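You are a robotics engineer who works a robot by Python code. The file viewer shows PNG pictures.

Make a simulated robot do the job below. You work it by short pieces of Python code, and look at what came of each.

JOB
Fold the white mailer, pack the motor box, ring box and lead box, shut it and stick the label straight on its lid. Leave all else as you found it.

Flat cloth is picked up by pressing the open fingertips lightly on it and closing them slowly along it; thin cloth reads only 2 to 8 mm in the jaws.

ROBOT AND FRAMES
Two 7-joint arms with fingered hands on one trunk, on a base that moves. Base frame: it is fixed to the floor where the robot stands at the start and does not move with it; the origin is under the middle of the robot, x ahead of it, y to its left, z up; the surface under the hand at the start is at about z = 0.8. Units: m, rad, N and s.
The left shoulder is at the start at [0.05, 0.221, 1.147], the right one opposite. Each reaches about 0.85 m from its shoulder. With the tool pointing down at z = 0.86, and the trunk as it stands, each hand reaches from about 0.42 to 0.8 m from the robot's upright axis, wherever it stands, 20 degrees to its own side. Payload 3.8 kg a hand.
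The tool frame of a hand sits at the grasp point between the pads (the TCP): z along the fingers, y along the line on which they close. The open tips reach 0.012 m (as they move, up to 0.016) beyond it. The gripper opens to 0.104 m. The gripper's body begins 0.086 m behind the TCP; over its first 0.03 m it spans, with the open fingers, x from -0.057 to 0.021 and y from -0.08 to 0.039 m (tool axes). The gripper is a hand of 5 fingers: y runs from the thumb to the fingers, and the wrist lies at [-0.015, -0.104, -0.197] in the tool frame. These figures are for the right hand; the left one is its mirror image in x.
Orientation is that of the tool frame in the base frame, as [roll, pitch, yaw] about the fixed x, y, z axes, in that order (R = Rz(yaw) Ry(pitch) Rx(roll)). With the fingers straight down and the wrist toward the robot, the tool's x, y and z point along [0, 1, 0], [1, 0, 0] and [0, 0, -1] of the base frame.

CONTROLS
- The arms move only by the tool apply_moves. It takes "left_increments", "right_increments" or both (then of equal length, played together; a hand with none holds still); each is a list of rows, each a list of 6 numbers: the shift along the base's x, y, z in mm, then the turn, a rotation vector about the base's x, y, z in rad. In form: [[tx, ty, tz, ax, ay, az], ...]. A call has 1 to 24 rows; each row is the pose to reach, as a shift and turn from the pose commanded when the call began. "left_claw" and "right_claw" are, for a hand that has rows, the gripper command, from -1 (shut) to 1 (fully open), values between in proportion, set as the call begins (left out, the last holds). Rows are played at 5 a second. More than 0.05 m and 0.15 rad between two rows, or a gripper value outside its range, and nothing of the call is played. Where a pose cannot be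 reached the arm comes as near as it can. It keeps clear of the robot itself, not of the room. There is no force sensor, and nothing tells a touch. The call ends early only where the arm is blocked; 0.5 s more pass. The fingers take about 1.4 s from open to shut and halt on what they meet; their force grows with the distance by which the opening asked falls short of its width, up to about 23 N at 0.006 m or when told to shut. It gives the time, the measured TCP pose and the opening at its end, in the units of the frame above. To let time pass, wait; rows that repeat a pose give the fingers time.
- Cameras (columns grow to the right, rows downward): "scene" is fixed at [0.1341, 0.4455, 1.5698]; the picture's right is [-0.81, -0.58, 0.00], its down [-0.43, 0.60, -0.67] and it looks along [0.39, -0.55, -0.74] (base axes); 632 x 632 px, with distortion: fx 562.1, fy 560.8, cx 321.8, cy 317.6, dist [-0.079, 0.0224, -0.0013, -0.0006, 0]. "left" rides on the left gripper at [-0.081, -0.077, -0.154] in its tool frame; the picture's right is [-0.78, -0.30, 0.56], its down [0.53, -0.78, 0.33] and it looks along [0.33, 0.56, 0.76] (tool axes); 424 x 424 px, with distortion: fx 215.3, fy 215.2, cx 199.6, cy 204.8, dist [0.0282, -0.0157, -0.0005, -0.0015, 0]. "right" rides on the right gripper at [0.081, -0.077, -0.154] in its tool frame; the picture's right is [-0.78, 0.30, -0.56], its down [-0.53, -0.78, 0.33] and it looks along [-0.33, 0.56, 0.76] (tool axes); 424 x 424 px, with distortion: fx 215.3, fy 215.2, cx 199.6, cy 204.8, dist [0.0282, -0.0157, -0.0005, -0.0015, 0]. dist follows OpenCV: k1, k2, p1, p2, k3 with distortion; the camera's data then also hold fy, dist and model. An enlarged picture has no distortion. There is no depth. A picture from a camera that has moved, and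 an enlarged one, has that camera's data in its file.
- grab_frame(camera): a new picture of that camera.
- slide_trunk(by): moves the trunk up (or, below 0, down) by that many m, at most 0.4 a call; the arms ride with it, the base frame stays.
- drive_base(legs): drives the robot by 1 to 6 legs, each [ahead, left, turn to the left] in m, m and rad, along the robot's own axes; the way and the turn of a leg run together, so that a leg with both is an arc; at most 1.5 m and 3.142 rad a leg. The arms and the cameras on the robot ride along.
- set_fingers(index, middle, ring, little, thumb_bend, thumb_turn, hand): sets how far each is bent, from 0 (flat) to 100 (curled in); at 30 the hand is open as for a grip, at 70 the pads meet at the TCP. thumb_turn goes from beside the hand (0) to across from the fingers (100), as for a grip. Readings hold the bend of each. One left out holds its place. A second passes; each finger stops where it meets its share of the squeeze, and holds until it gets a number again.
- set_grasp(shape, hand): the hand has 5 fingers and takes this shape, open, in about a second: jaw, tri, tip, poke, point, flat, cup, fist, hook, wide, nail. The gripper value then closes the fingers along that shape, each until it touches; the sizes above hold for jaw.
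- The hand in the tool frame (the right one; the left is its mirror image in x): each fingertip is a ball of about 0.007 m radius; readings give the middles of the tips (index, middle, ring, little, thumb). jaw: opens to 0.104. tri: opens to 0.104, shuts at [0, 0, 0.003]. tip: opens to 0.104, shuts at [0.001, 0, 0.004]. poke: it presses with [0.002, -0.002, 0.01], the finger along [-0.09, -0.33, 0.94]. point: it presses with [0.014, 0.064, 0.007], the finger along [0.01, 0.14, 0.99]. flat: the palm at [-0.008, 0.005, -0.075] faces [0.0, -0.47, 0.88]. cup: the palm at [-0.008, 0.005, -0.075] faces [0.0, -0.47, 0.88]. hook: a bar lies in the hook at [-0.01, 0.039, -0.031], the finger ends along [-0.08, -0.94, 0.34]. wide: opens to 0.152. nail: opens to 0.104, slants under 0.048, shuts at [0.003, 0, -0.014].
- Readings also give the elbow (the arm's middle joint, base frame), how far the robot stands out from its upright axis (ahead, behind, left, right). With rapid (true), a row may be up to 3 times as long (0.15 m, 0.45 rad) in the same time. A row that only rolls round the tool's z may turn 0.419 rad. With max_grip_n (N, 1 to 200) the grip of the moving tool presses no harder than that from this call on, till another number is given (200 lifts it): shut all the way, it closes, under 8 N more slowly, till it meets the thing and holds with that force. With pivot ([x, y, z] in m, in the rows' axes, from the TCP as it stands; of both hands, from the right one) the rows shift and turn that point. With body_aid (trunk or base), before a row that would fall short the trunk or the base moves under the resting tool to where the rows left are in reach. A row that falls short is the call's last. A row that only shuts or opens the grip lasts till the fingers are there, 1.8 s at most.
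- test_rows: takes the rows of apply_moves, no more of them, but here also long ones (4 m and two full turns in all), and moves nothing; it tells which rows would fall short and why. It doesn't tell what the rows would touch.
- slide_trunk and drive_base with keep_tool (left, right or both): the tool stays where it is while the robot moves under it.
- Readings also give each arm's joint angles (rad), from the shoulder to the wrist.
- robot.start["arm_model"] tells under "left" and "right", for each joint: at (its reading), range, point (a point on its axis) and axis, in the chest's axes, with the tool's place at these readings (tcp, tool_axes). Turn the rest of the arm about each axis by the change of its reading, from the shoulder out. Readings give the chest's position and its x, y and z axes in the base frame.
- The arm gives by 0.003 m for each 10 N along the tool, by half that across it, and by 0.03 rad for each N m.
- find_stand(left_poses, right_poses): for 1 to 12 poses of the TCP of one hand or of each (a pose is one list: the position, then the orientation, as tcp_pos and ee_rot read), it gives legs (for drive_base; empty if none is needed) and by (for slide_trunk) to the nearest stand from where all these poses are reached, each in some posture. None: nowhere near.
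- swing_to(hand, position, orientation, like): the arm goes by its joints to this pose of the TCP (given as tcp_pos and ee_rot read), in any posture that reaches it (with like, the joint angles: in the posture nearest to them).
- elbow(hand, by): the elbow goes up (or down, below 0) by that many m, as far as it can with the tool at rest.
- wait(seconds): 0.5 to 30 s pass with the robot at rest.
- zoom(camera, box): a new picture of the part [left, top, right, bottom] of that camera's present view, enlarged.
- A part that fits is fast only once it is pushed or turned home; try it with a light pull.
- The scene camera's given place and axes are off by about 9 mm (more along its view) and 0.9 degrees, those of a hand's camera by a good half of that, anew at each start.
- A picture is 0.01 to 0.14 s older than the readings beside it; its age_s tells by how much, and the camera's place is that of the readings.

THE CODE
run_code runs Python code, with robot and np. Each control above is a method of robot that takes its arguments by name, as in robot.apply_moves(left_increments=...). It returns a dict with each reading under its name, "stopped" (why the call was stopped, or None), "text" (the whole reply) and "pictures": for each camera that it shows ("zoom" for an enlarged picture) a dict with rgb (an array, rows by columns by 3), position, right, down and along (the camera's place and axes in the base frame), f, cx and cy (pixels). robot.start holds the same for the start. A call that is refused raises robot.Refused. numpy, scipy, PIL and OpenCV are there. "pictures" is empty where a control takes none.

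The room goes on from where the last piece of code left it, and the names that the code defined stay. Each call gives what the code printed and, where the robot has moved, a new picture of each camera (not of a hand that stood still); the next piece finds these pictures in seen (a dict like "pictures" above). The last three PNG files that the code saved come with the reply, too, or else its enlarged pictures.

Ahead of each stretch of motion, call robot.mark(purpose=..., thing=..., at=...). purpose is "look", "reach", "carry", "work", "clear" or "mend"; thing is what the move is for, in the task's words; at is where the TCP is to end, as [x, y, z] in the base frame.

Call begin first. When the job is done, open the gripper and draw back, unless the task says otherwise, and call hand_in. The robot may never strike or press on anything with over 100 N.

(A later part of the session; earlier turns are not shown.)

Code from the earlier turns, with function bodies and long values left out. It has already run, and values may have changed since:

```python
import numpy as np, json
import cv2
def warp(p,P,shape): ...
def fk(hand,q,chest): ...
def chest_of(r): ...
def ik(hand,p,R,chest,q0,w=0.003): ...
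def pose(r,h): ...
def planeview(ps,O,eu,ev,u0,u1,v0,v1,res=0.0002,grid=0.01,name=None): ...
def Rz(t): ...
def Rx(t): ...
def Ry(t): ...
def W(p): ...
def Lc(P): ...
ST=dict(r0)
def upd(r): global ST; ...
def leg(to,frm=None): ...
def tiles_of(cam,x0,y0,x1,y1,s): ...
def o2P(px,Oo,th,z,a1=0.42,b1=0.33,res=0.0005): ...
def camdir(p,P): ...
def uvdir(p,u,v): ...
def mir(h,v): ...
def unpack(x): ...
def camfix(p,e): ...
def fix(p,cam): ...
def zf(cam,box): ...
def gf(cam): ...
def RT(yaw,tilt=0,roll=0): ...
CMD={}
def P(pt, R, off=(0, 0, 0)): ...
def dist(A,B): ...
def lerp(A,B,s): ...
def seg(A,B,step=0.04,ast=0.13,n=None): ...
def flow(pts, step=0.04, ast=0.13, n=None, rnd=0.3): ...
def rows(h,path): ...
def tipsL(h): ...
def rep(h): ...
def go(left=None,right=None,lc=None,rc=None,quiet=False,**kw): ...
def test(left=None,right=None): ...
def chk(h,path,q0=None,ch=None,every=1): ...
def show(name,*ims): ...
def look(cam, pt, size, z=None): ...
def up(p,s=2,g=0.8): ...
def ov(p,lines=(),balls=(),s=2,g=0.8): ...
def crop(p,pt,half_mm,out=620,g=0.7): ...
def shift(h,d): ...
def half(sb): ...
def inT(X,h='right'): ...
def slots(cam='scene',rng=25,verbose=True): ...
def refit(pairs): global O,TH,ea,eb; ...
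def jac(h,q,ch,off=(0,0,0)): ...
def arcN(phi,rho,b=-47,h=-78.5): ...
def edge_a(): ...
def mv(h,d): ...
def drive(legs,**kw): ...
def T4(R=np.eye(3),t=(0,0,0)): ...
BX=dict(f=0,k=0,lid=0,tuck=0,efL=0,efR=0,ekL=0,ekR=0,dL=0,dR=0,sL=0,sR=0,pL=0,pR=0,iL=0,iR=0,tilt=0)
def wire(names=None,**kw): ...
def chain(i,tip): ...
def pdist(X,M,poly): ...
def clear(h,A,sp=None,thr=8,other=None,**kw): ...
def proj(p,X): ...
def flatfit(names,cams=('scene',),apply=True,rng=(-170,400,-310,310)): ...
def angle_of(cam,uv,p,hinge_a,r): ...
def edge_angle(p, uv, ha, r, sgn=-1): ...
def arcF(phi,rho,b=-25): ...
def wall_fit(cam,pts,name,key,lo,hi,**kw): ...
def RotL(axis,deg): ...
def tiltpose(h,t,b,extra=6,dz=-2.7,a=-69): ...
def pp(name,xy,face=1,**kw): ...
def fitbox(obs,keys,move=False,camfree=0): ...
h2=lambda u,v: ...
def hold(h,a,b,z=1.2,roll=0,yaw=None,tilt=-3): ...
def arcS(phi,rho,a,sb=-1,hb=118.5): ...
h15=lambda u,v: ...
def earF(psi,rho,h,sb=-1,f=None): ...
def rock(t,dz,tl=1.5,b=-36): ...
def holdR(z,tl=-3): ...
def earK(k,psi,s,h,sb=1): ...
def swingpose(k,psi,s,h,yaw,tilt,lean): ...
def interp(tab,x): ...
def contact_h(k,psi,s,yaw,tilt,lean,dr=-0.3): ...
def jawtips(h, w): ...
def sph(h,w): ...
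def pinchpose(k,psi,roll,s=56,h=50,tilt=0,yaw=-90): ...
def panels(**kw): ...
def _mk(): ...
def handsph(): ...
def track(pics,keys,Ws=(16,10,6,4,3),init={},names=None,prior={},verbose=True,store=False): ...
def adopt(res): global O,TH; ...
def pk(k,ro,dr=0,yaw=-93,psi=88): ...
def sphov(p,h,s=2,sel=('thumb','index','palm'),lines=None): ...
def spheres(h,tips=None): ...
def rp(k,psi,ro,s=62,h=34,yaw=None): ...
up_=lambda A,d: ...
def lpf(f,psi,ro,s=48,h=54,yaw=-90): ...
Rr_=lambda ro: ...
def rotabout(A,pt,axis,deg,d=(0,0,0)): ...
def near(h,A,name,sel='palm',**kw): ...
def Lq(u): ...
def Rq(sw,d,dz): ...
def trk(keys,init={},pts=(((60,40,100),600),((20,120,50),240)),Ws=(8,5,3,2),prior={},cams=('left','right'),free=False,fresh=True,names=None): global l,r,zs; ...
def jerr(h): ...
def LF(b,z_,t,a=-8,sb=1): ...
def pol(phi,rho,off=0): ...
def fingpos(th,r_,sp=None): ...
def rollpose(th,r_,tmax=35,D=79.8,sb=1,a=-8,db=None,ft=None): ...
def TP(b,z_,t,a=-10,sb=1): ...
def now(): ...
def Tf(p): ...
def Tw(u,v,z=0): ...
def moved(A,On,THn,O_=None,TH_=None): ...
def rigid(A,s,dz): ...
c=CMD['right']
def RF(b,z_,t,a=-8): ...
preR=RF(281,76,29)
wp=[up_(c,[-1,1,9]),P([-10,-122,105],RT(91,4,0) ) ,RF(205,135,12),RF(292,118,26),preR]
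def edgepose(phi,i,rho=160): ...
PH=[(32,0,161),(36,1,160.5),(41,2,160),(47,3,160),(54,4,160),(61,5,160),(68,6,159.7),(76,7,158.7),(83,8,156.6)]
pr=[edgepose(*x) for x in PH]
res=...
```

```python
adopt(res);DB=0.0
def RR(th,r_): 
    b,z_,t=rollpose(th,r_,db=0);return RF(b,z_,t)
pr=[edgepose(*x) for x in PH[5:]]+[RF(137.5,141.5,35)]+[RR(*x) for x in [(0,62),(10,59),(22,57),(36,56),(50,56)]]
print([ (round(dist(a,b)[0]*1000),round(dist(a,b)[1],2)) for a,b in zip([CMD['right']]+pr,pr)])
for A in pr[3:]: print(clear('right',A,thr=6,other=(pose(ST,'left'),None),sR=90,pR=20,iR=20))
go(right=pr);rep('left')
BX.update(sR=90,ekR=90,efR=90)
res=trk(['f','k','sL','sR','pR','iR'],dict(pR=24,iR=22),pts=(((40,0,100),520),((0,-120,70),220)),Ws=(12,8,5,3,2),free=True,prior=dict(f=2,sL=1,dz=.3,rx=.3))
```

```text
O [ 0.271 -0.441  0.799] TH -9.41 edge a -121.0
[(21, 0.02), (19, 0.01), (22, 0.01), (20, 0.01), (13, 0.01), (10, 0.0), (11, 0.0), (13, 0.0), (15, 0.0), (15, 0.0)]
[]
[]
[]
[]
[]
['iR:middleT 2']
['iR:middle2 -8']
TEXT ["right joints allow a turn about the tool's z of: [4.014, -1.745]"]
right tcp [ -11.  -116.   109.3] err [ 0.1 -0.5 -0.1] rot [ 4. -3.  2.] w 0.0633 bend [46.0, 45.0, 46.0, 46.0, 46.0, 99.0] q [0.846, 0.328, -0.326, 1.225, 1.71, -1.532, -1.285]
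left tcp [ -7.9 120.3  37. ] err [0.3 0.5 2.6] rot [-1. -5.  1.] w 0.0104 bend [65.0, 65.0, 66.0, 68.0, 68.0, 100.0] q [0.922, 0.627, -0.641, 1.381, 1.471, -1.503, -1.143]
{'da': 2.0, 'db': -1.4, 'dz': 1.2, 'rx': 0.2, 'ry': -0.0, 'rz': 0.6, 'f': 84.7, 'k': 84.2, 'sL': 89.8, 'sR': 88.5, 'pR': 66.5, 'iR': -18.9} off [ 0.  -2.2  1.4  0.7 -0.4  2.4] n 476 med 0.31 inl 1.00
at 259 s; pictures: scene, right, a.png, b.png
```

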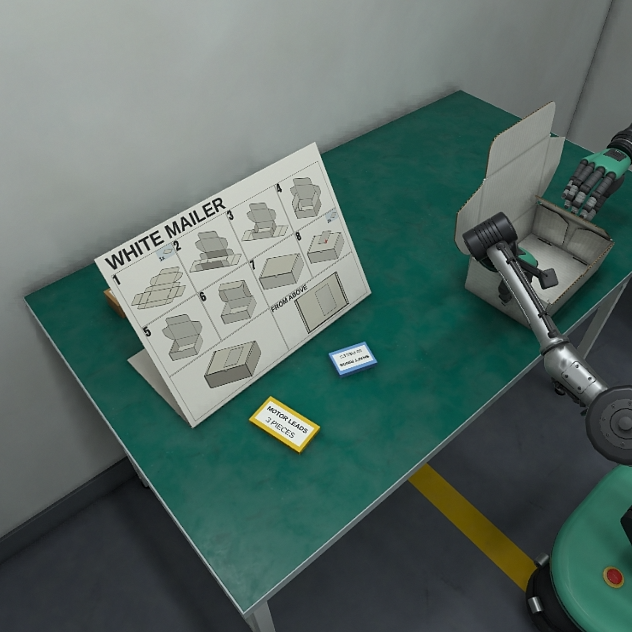

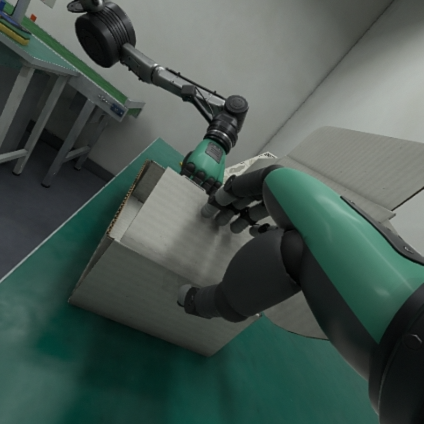

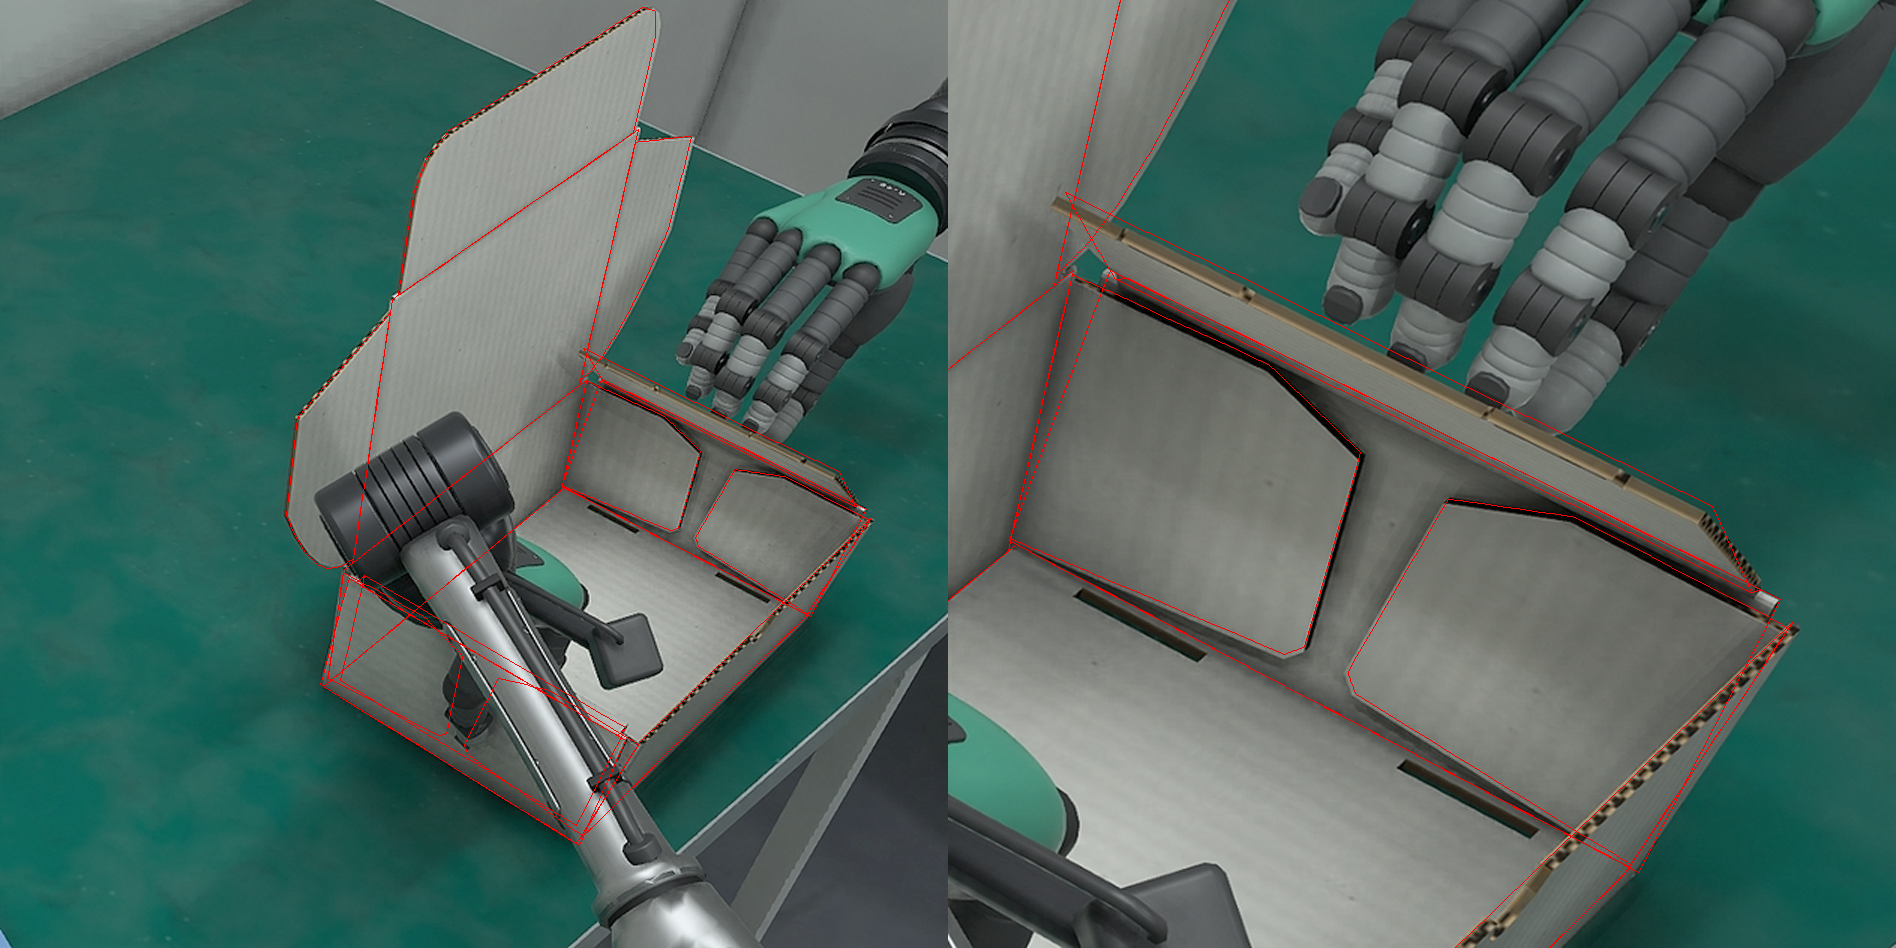

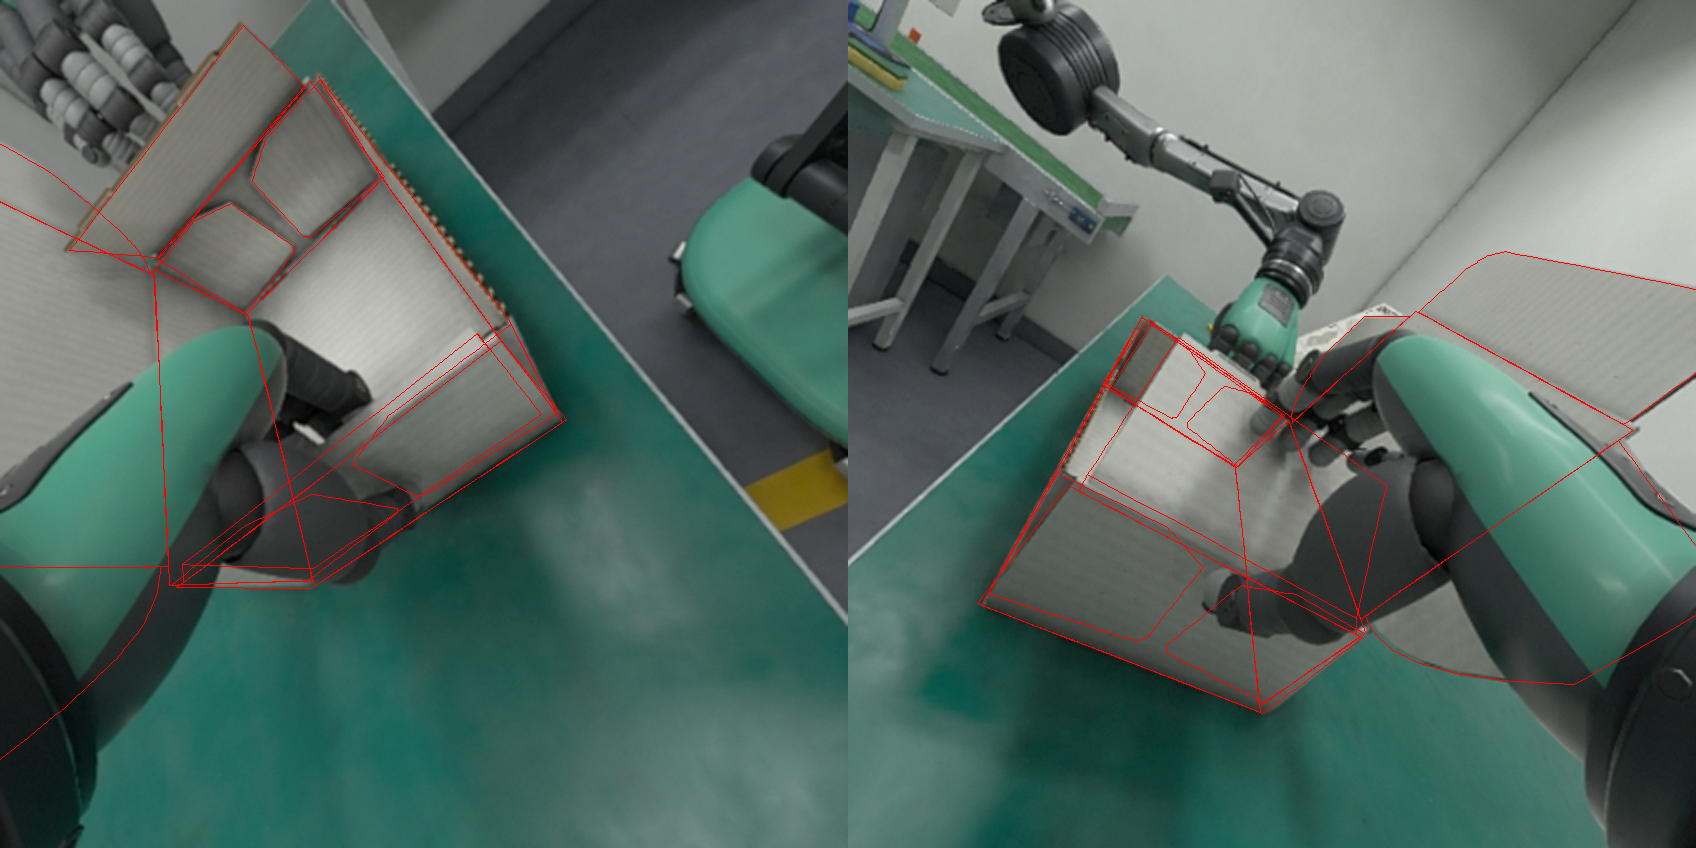

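```python
res.update(pR=24,iR=24);adopt(res)
pr=[RR(*x) for x in [(64,58),(76,60),(85,60.5),(95,61),(107,62),(118,64)]]
print([ (round(dist(a,b)[0]*1000),round(dist(a,b)[1],2)) for a,b in zip([CMD['right']]+pr,pr)])
go(right=pr);rep('left');print(tipsL('right').round(1))
res=trk(['f','k','sL','sR','pR','iR'],dict(pR=55,iR=60),pts=(((40,0,100),520),((0,-110,70),220)),Ws=(12,8,5,3,2),free=True,prior=dict(f=2,sL=1,dz=.3,rx=.3))
```

```text
O [ 0.273 -0.442  0.799] TH -8.81 edge a -123.1
[(15, 0.01), (9, 0.11), (6, 0.11), (8, 0.09), (12, 0.04), (15, 0.04)]
TEXT ["right joints allow a turn about the tool's z of: [2.793, -1.047]"]
right tcp [-11.3 -93.2  51.5] err [-0.2  0.1 -1.2] rot [ 2. -4. -2.] w 0.064 bend [45.0, 45.0, 46.0, 46.0, 46.0, 99.0] q [0.895, 0.311, -0.511, 1.232, 1.471, -1.477, -1.216]
left tcp [ -8.8 121.8  37. ] err [0.1 0.5 2.6] rot [-1. -5.  1.] w 0.0104 bend [65.0, 65.0, 66.0, 68.0, 68.0, 100.0] q [0.922, 0.627, -0.641, 1.381, 1.471, -1.503, -1.143]
[[ -17.2  -54.5   59.1]
 [   1.   -54.5   59.6]
 [  16.9  -56.3   62.7]
 [  30.7  -59.8   73.9]
 [ -11.5 -130.1   37.2]]
{'da': 0.0, 'db': 0.6, 'dz': 1.9, 'rx': -0.2, 'ry': -0.2, 'rz': -0.1, 'f': 84.9, 'k': 84.7, 'sL': 89.8, 'sR': 91.3, 'pR': 90.3, 'iR': 24.8} off [-0.5  0.4  2.2  1.3 -0.2 -0.2] n 296 med 0.23 inl 1.00
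at 261 s; pictures: scene, right, a.png, b.png
```

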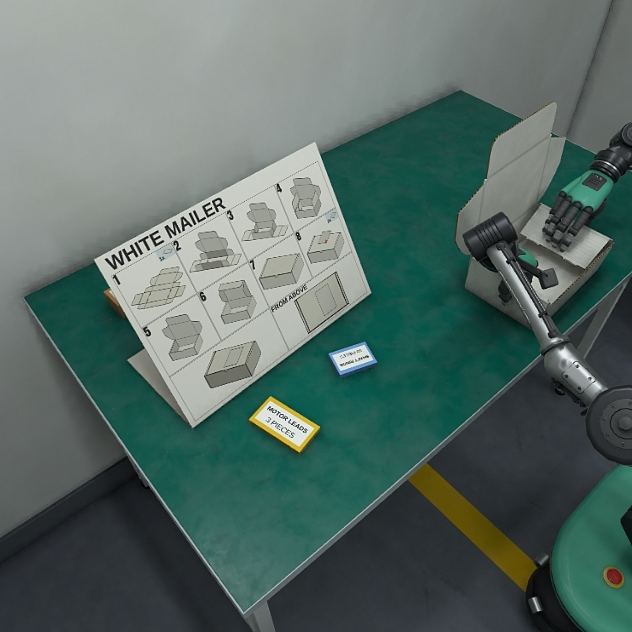

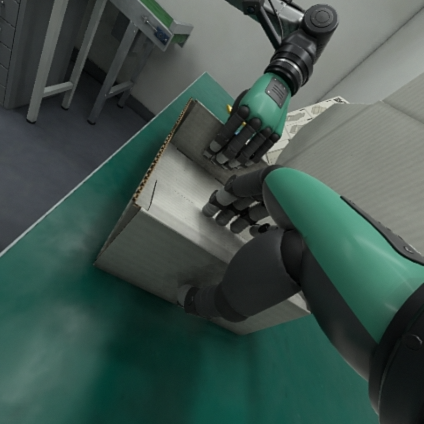

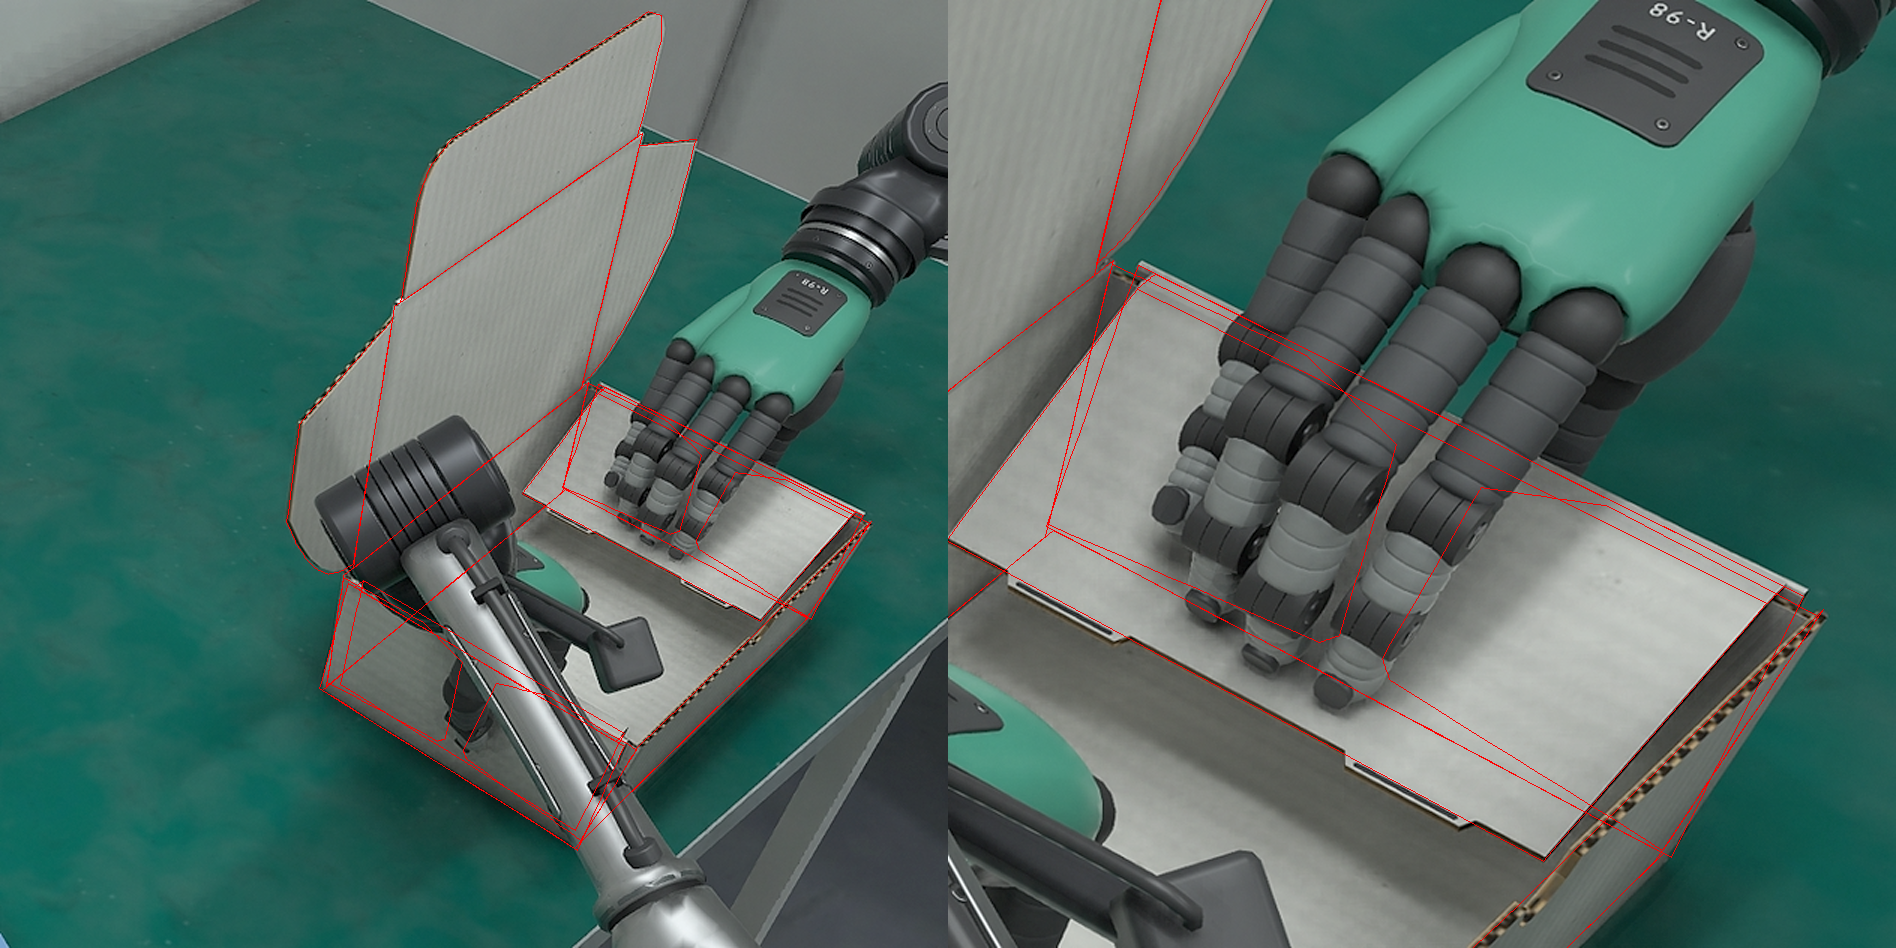

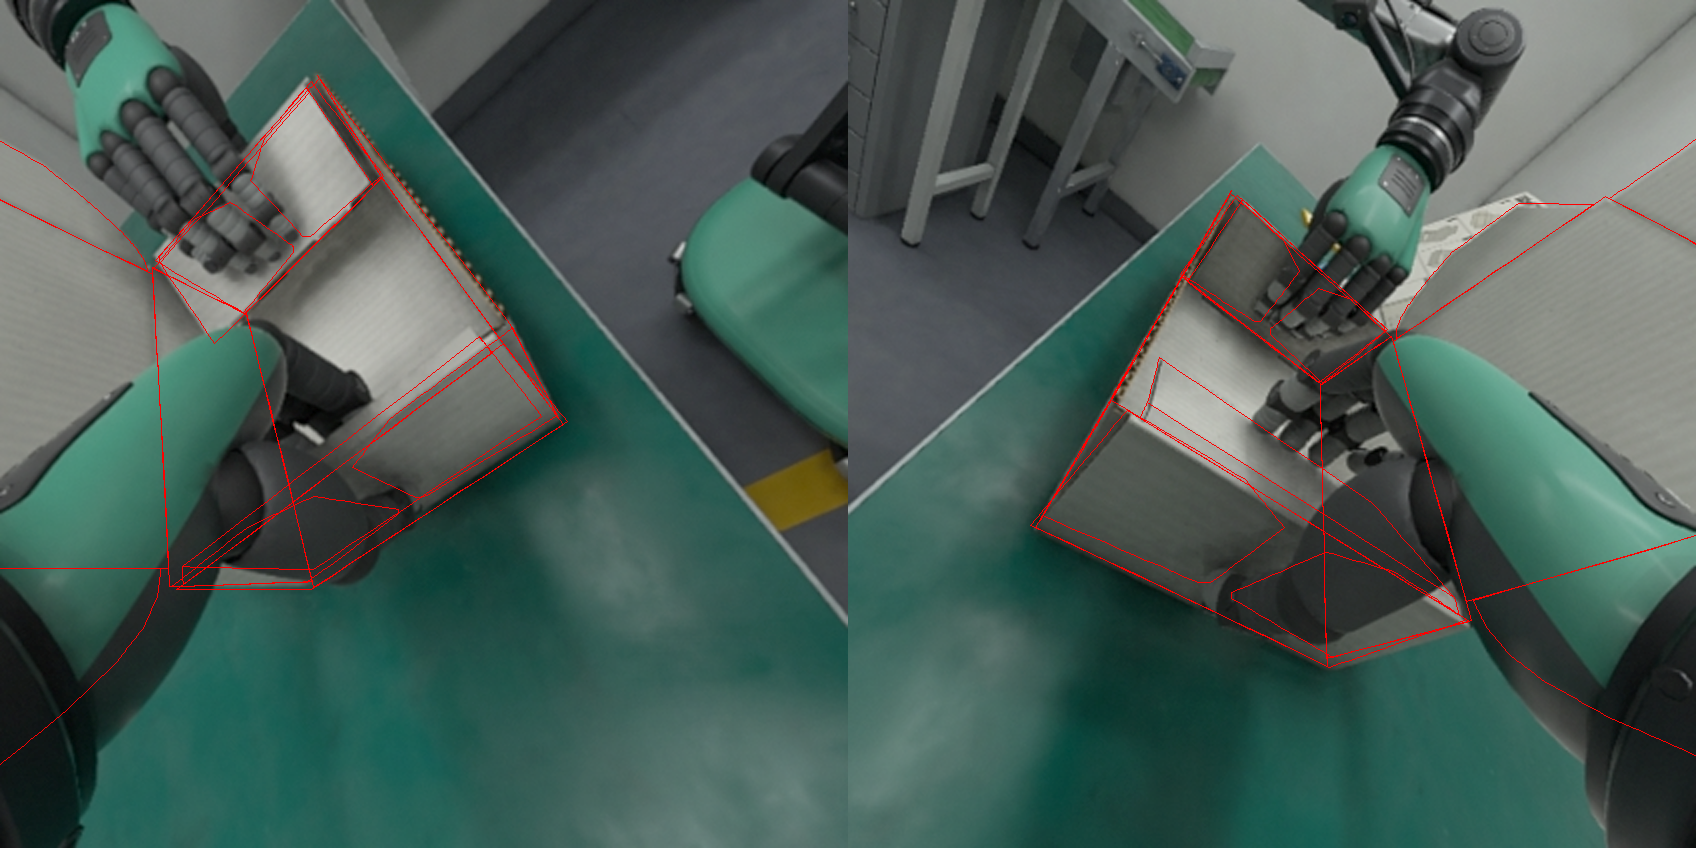

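```python
adopt(res)
def TR(b,z_,t,a=-11): return TP(b,z_,t,a,sb=-1)
go(right=[TR(98.5,45,13),TR(103,41,10),TR(105.5,39,8)],rc=38/52-1)
print(tipsL('right').round(1))
go(right=[TR(110.5,37,6),TR(115,35,4),TR(118.5,34.5,3),TR(119,35,3.5),TR(119.5,36,4.5),TR(119.5,36.5,5),TR(119.5,36.5,5),TR(119.5,36.5,5)],rc=-1)
print(tipsL('right').round(1));rep('left')
z1=look('left',[0,-112,30],200);z2=look('scene',[0,-112,40],200)
show('c',cv2.resize(up(z1,1.5,0.7),(900,900)),cv2.resize(up(z2,1.5,0.7),(900,900)))
```

```text
O [ 0.273 -0.442  0.799] TH -8.91 edge a -123.1
TEXT ["right joints allow a turn about the tool's z of: [2.793, -1.047]"]
right tcp [ -11.5 -106.2   43.1] err [-0.5 -0.2  0.5] rot [ 7. -3.  1.] w 0.0482 bend [50.0, 50.0, 51.0, 54.0, 54.0, 100.0] q [0.939, 0.325, -0.583, 1.246, 1.372, -1.496, -1.154]
[[ -17.2  -72.6   44.3]
 [   0.3  -73.2   44.6]
 [  16.9  -73.6   48.3]
 [  30.5  -77.4   59.9]
 [ -11.6 -133.1   37.3]]
TEXT ["right joints allow a turn about the tool's z of: [2.967, -1.047]"]
right tcp [ -10.6 -119.8   39.5] err [ 0.4  0.  -0.6] rot [ 4. -5. -1.] w 0.0235 bend [61.0, 60.0, 58.0, 63.0, 63.0, 100.0] q [0.948, 0.346, -0.599, 1.258, 1.346, -1.515, -1.143]
[[ -16.3 -100.2   37.7]
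 [   0.7  -98.2   36.9]
 [  17.9  -96.3   42.3]
 [  31.9 -103.1   53.2]
 [ -11.1 -132.1   37.4]]
left tcp [ -8.6 120.6  37. ] err [ 0.5 -0.1  2.6] rot [-1. -5.  3.] w 0.0101 bend [64.0, 65.0, 66.0, 68.0, 68.0, 100.0] q [0.92, 0.627, -0.641, 1.382, 1.471, -1.501, -1.143]
at 265 s; pictures: scene, right, c.png
```

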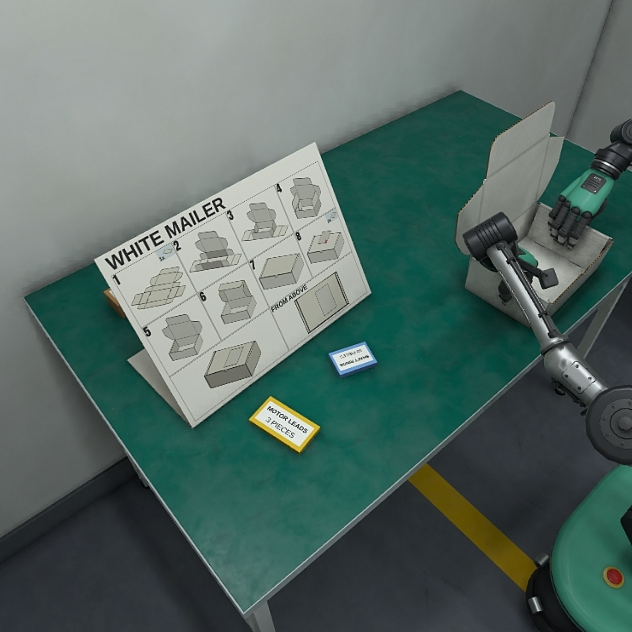

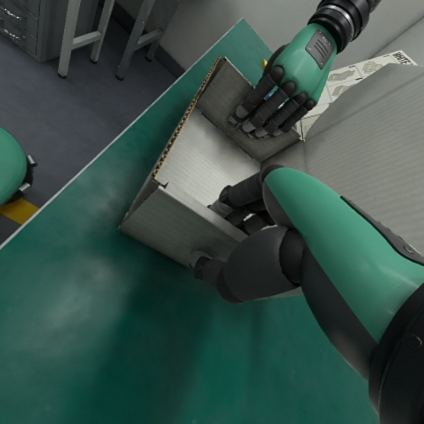

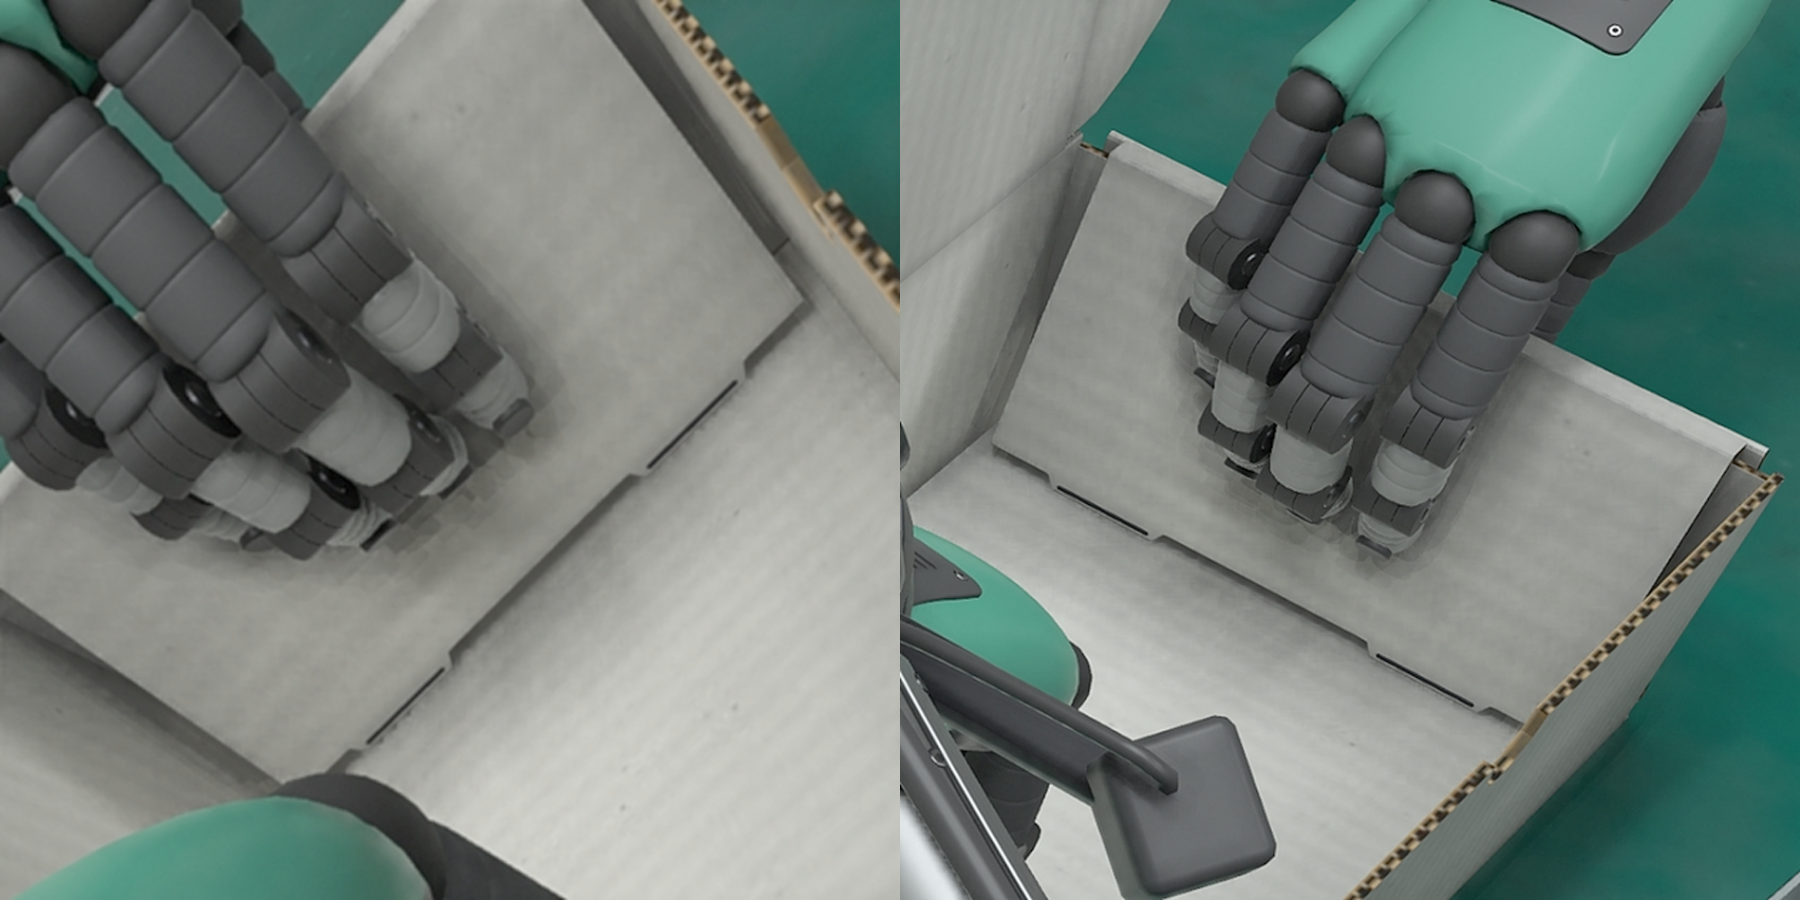

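```python
go(right=seg(CMD['right'],TR(120.5,39,9),n=3)+[TR(120.5,39,9)]*2,rc=-1)
print(tipsL('right').round(1));rep('left')
z1=look('left',[0,-112,30],200);z2=look('scene',[0,-112,40],200)
show('c',cv2.resize(up(z1,1.5,0.7),(900,900)),cv2.resize(up(z2,1.5,0.7),(900,900)))
```

```text
TEXT ["right joints allow a turn about the tool's z of: [2.967, -1.047]"]
right tcp [ -11.8 -120.8   41. ] err [-0.8  0.3 -1.6] rot [3. 1. 1.] w 0.0101 bend [67.0, 66.0, 66.0, 66.0, 67.0, 100.0] q [0.929, 0.347, -0.56, 1.243, 1.396, -1.513, -1.182]
[[ -17.8 -108.2   39.5]
 [  -1.2 -108.8   39.5]
 [  15.6 -107.    42.9]
 [  31.8 -108.4   55.8]
 [ -12.6 -127.5   38.1]]
left tcp [ -7.1 122.9  36.6] err [2.  2.2 2.2] rot [-4. -6.  7.] w 0.01 bend [65.0, 65.0, 66.0, 68.0, 68.0, 100.0] q [0.92, 0.628, -0.639, 1.382, 1.471, -1.501, -1.143]
at 267 s; pictures: scene, right, c.png
```

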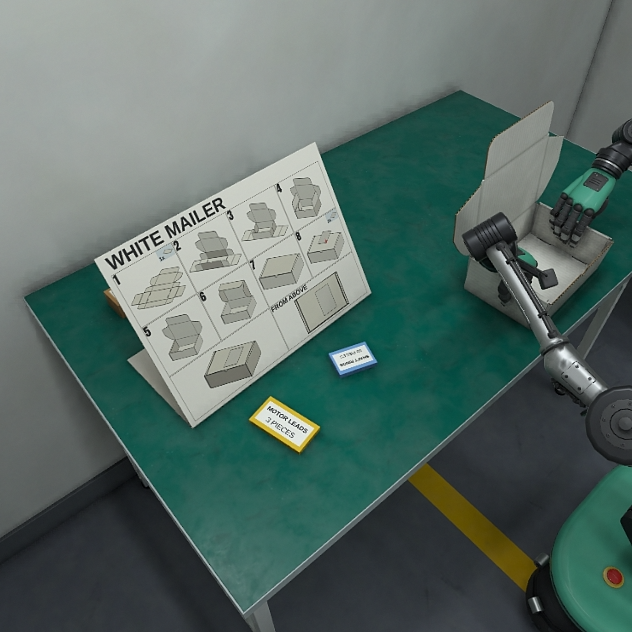

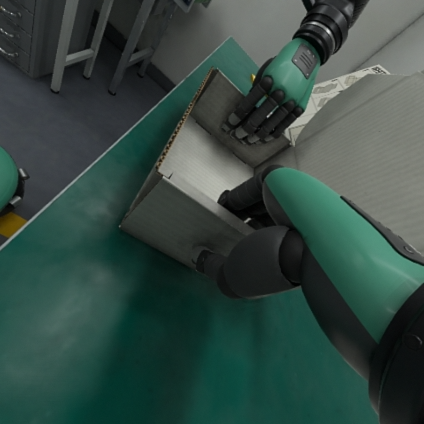

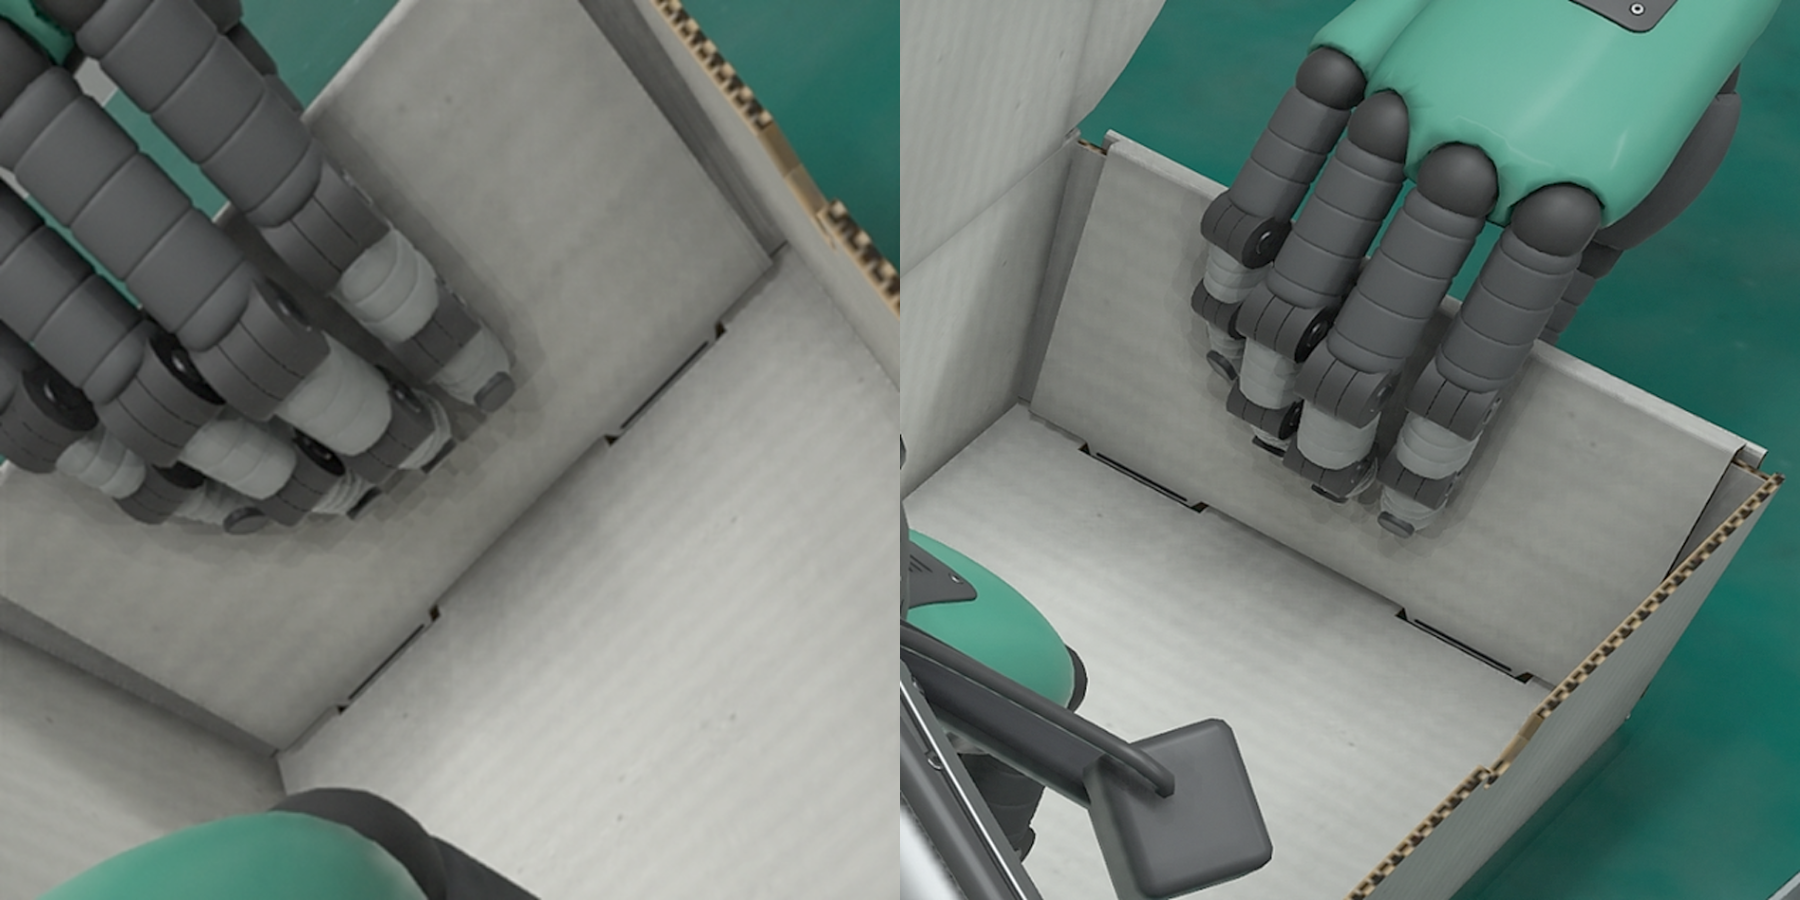

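```python
go(right=seg(CMD['right'],TR(120.5,30.5,2),n=3),rc=-1)
print(tipsL('right').round(1));rep('left')
def sq(z,n=900,g=0.7): return cv2.resize(up(z,1.5,g),(n,n),interpolation=cv2.INTER_CUBIC)
show('a',sq(look('scene',[42,-114,3],70)),sq(look('scene',[-42,-114,3],70)))
show('b',sq(look('left',[42,-114,3],70)),sq(look('left',[-42,-114,3],70)))
show('c',sq(look('right',[42,114,3],70)),sq(look('right',[-42,114,3],70)))
```

```text
TEXT ["right joints allow a turn about the tool's z of: [2.967, -1.047]"]
right tcp [ -11.9 -120.5   37. ] err [-0.9  0.1  2.9] rot [11. -9. -1.] w 0.0102 bend [67.0, 67.0, 66.0, 67.0, 67.0, 100.0] q [0.962, 0.344, -0.621, 1.265, 1.312, -1.522, -1.121]
[[ -18.1 -108.8   34.6]
 [  -1.4 -108.3   34.9]
 [  15.  -107.4   38.7]
 [  29.9 -106.7   50.2]
 [ -12.7 -127.5   34.9]]
left tcp [ -7.4 122.6  36.6] err [1.7 1.9 2.2] rot [ 0. -6.  4.] w 0.01 bend [65.0, 65.0, 66.0, 68.0, 68.0, 100.0] q [0.92, 0.628, -0.641, 1.379, 1.47, -1.501, -1.143]
at 268 s; pictures: scene, right, a.png, b.png, c.png
```

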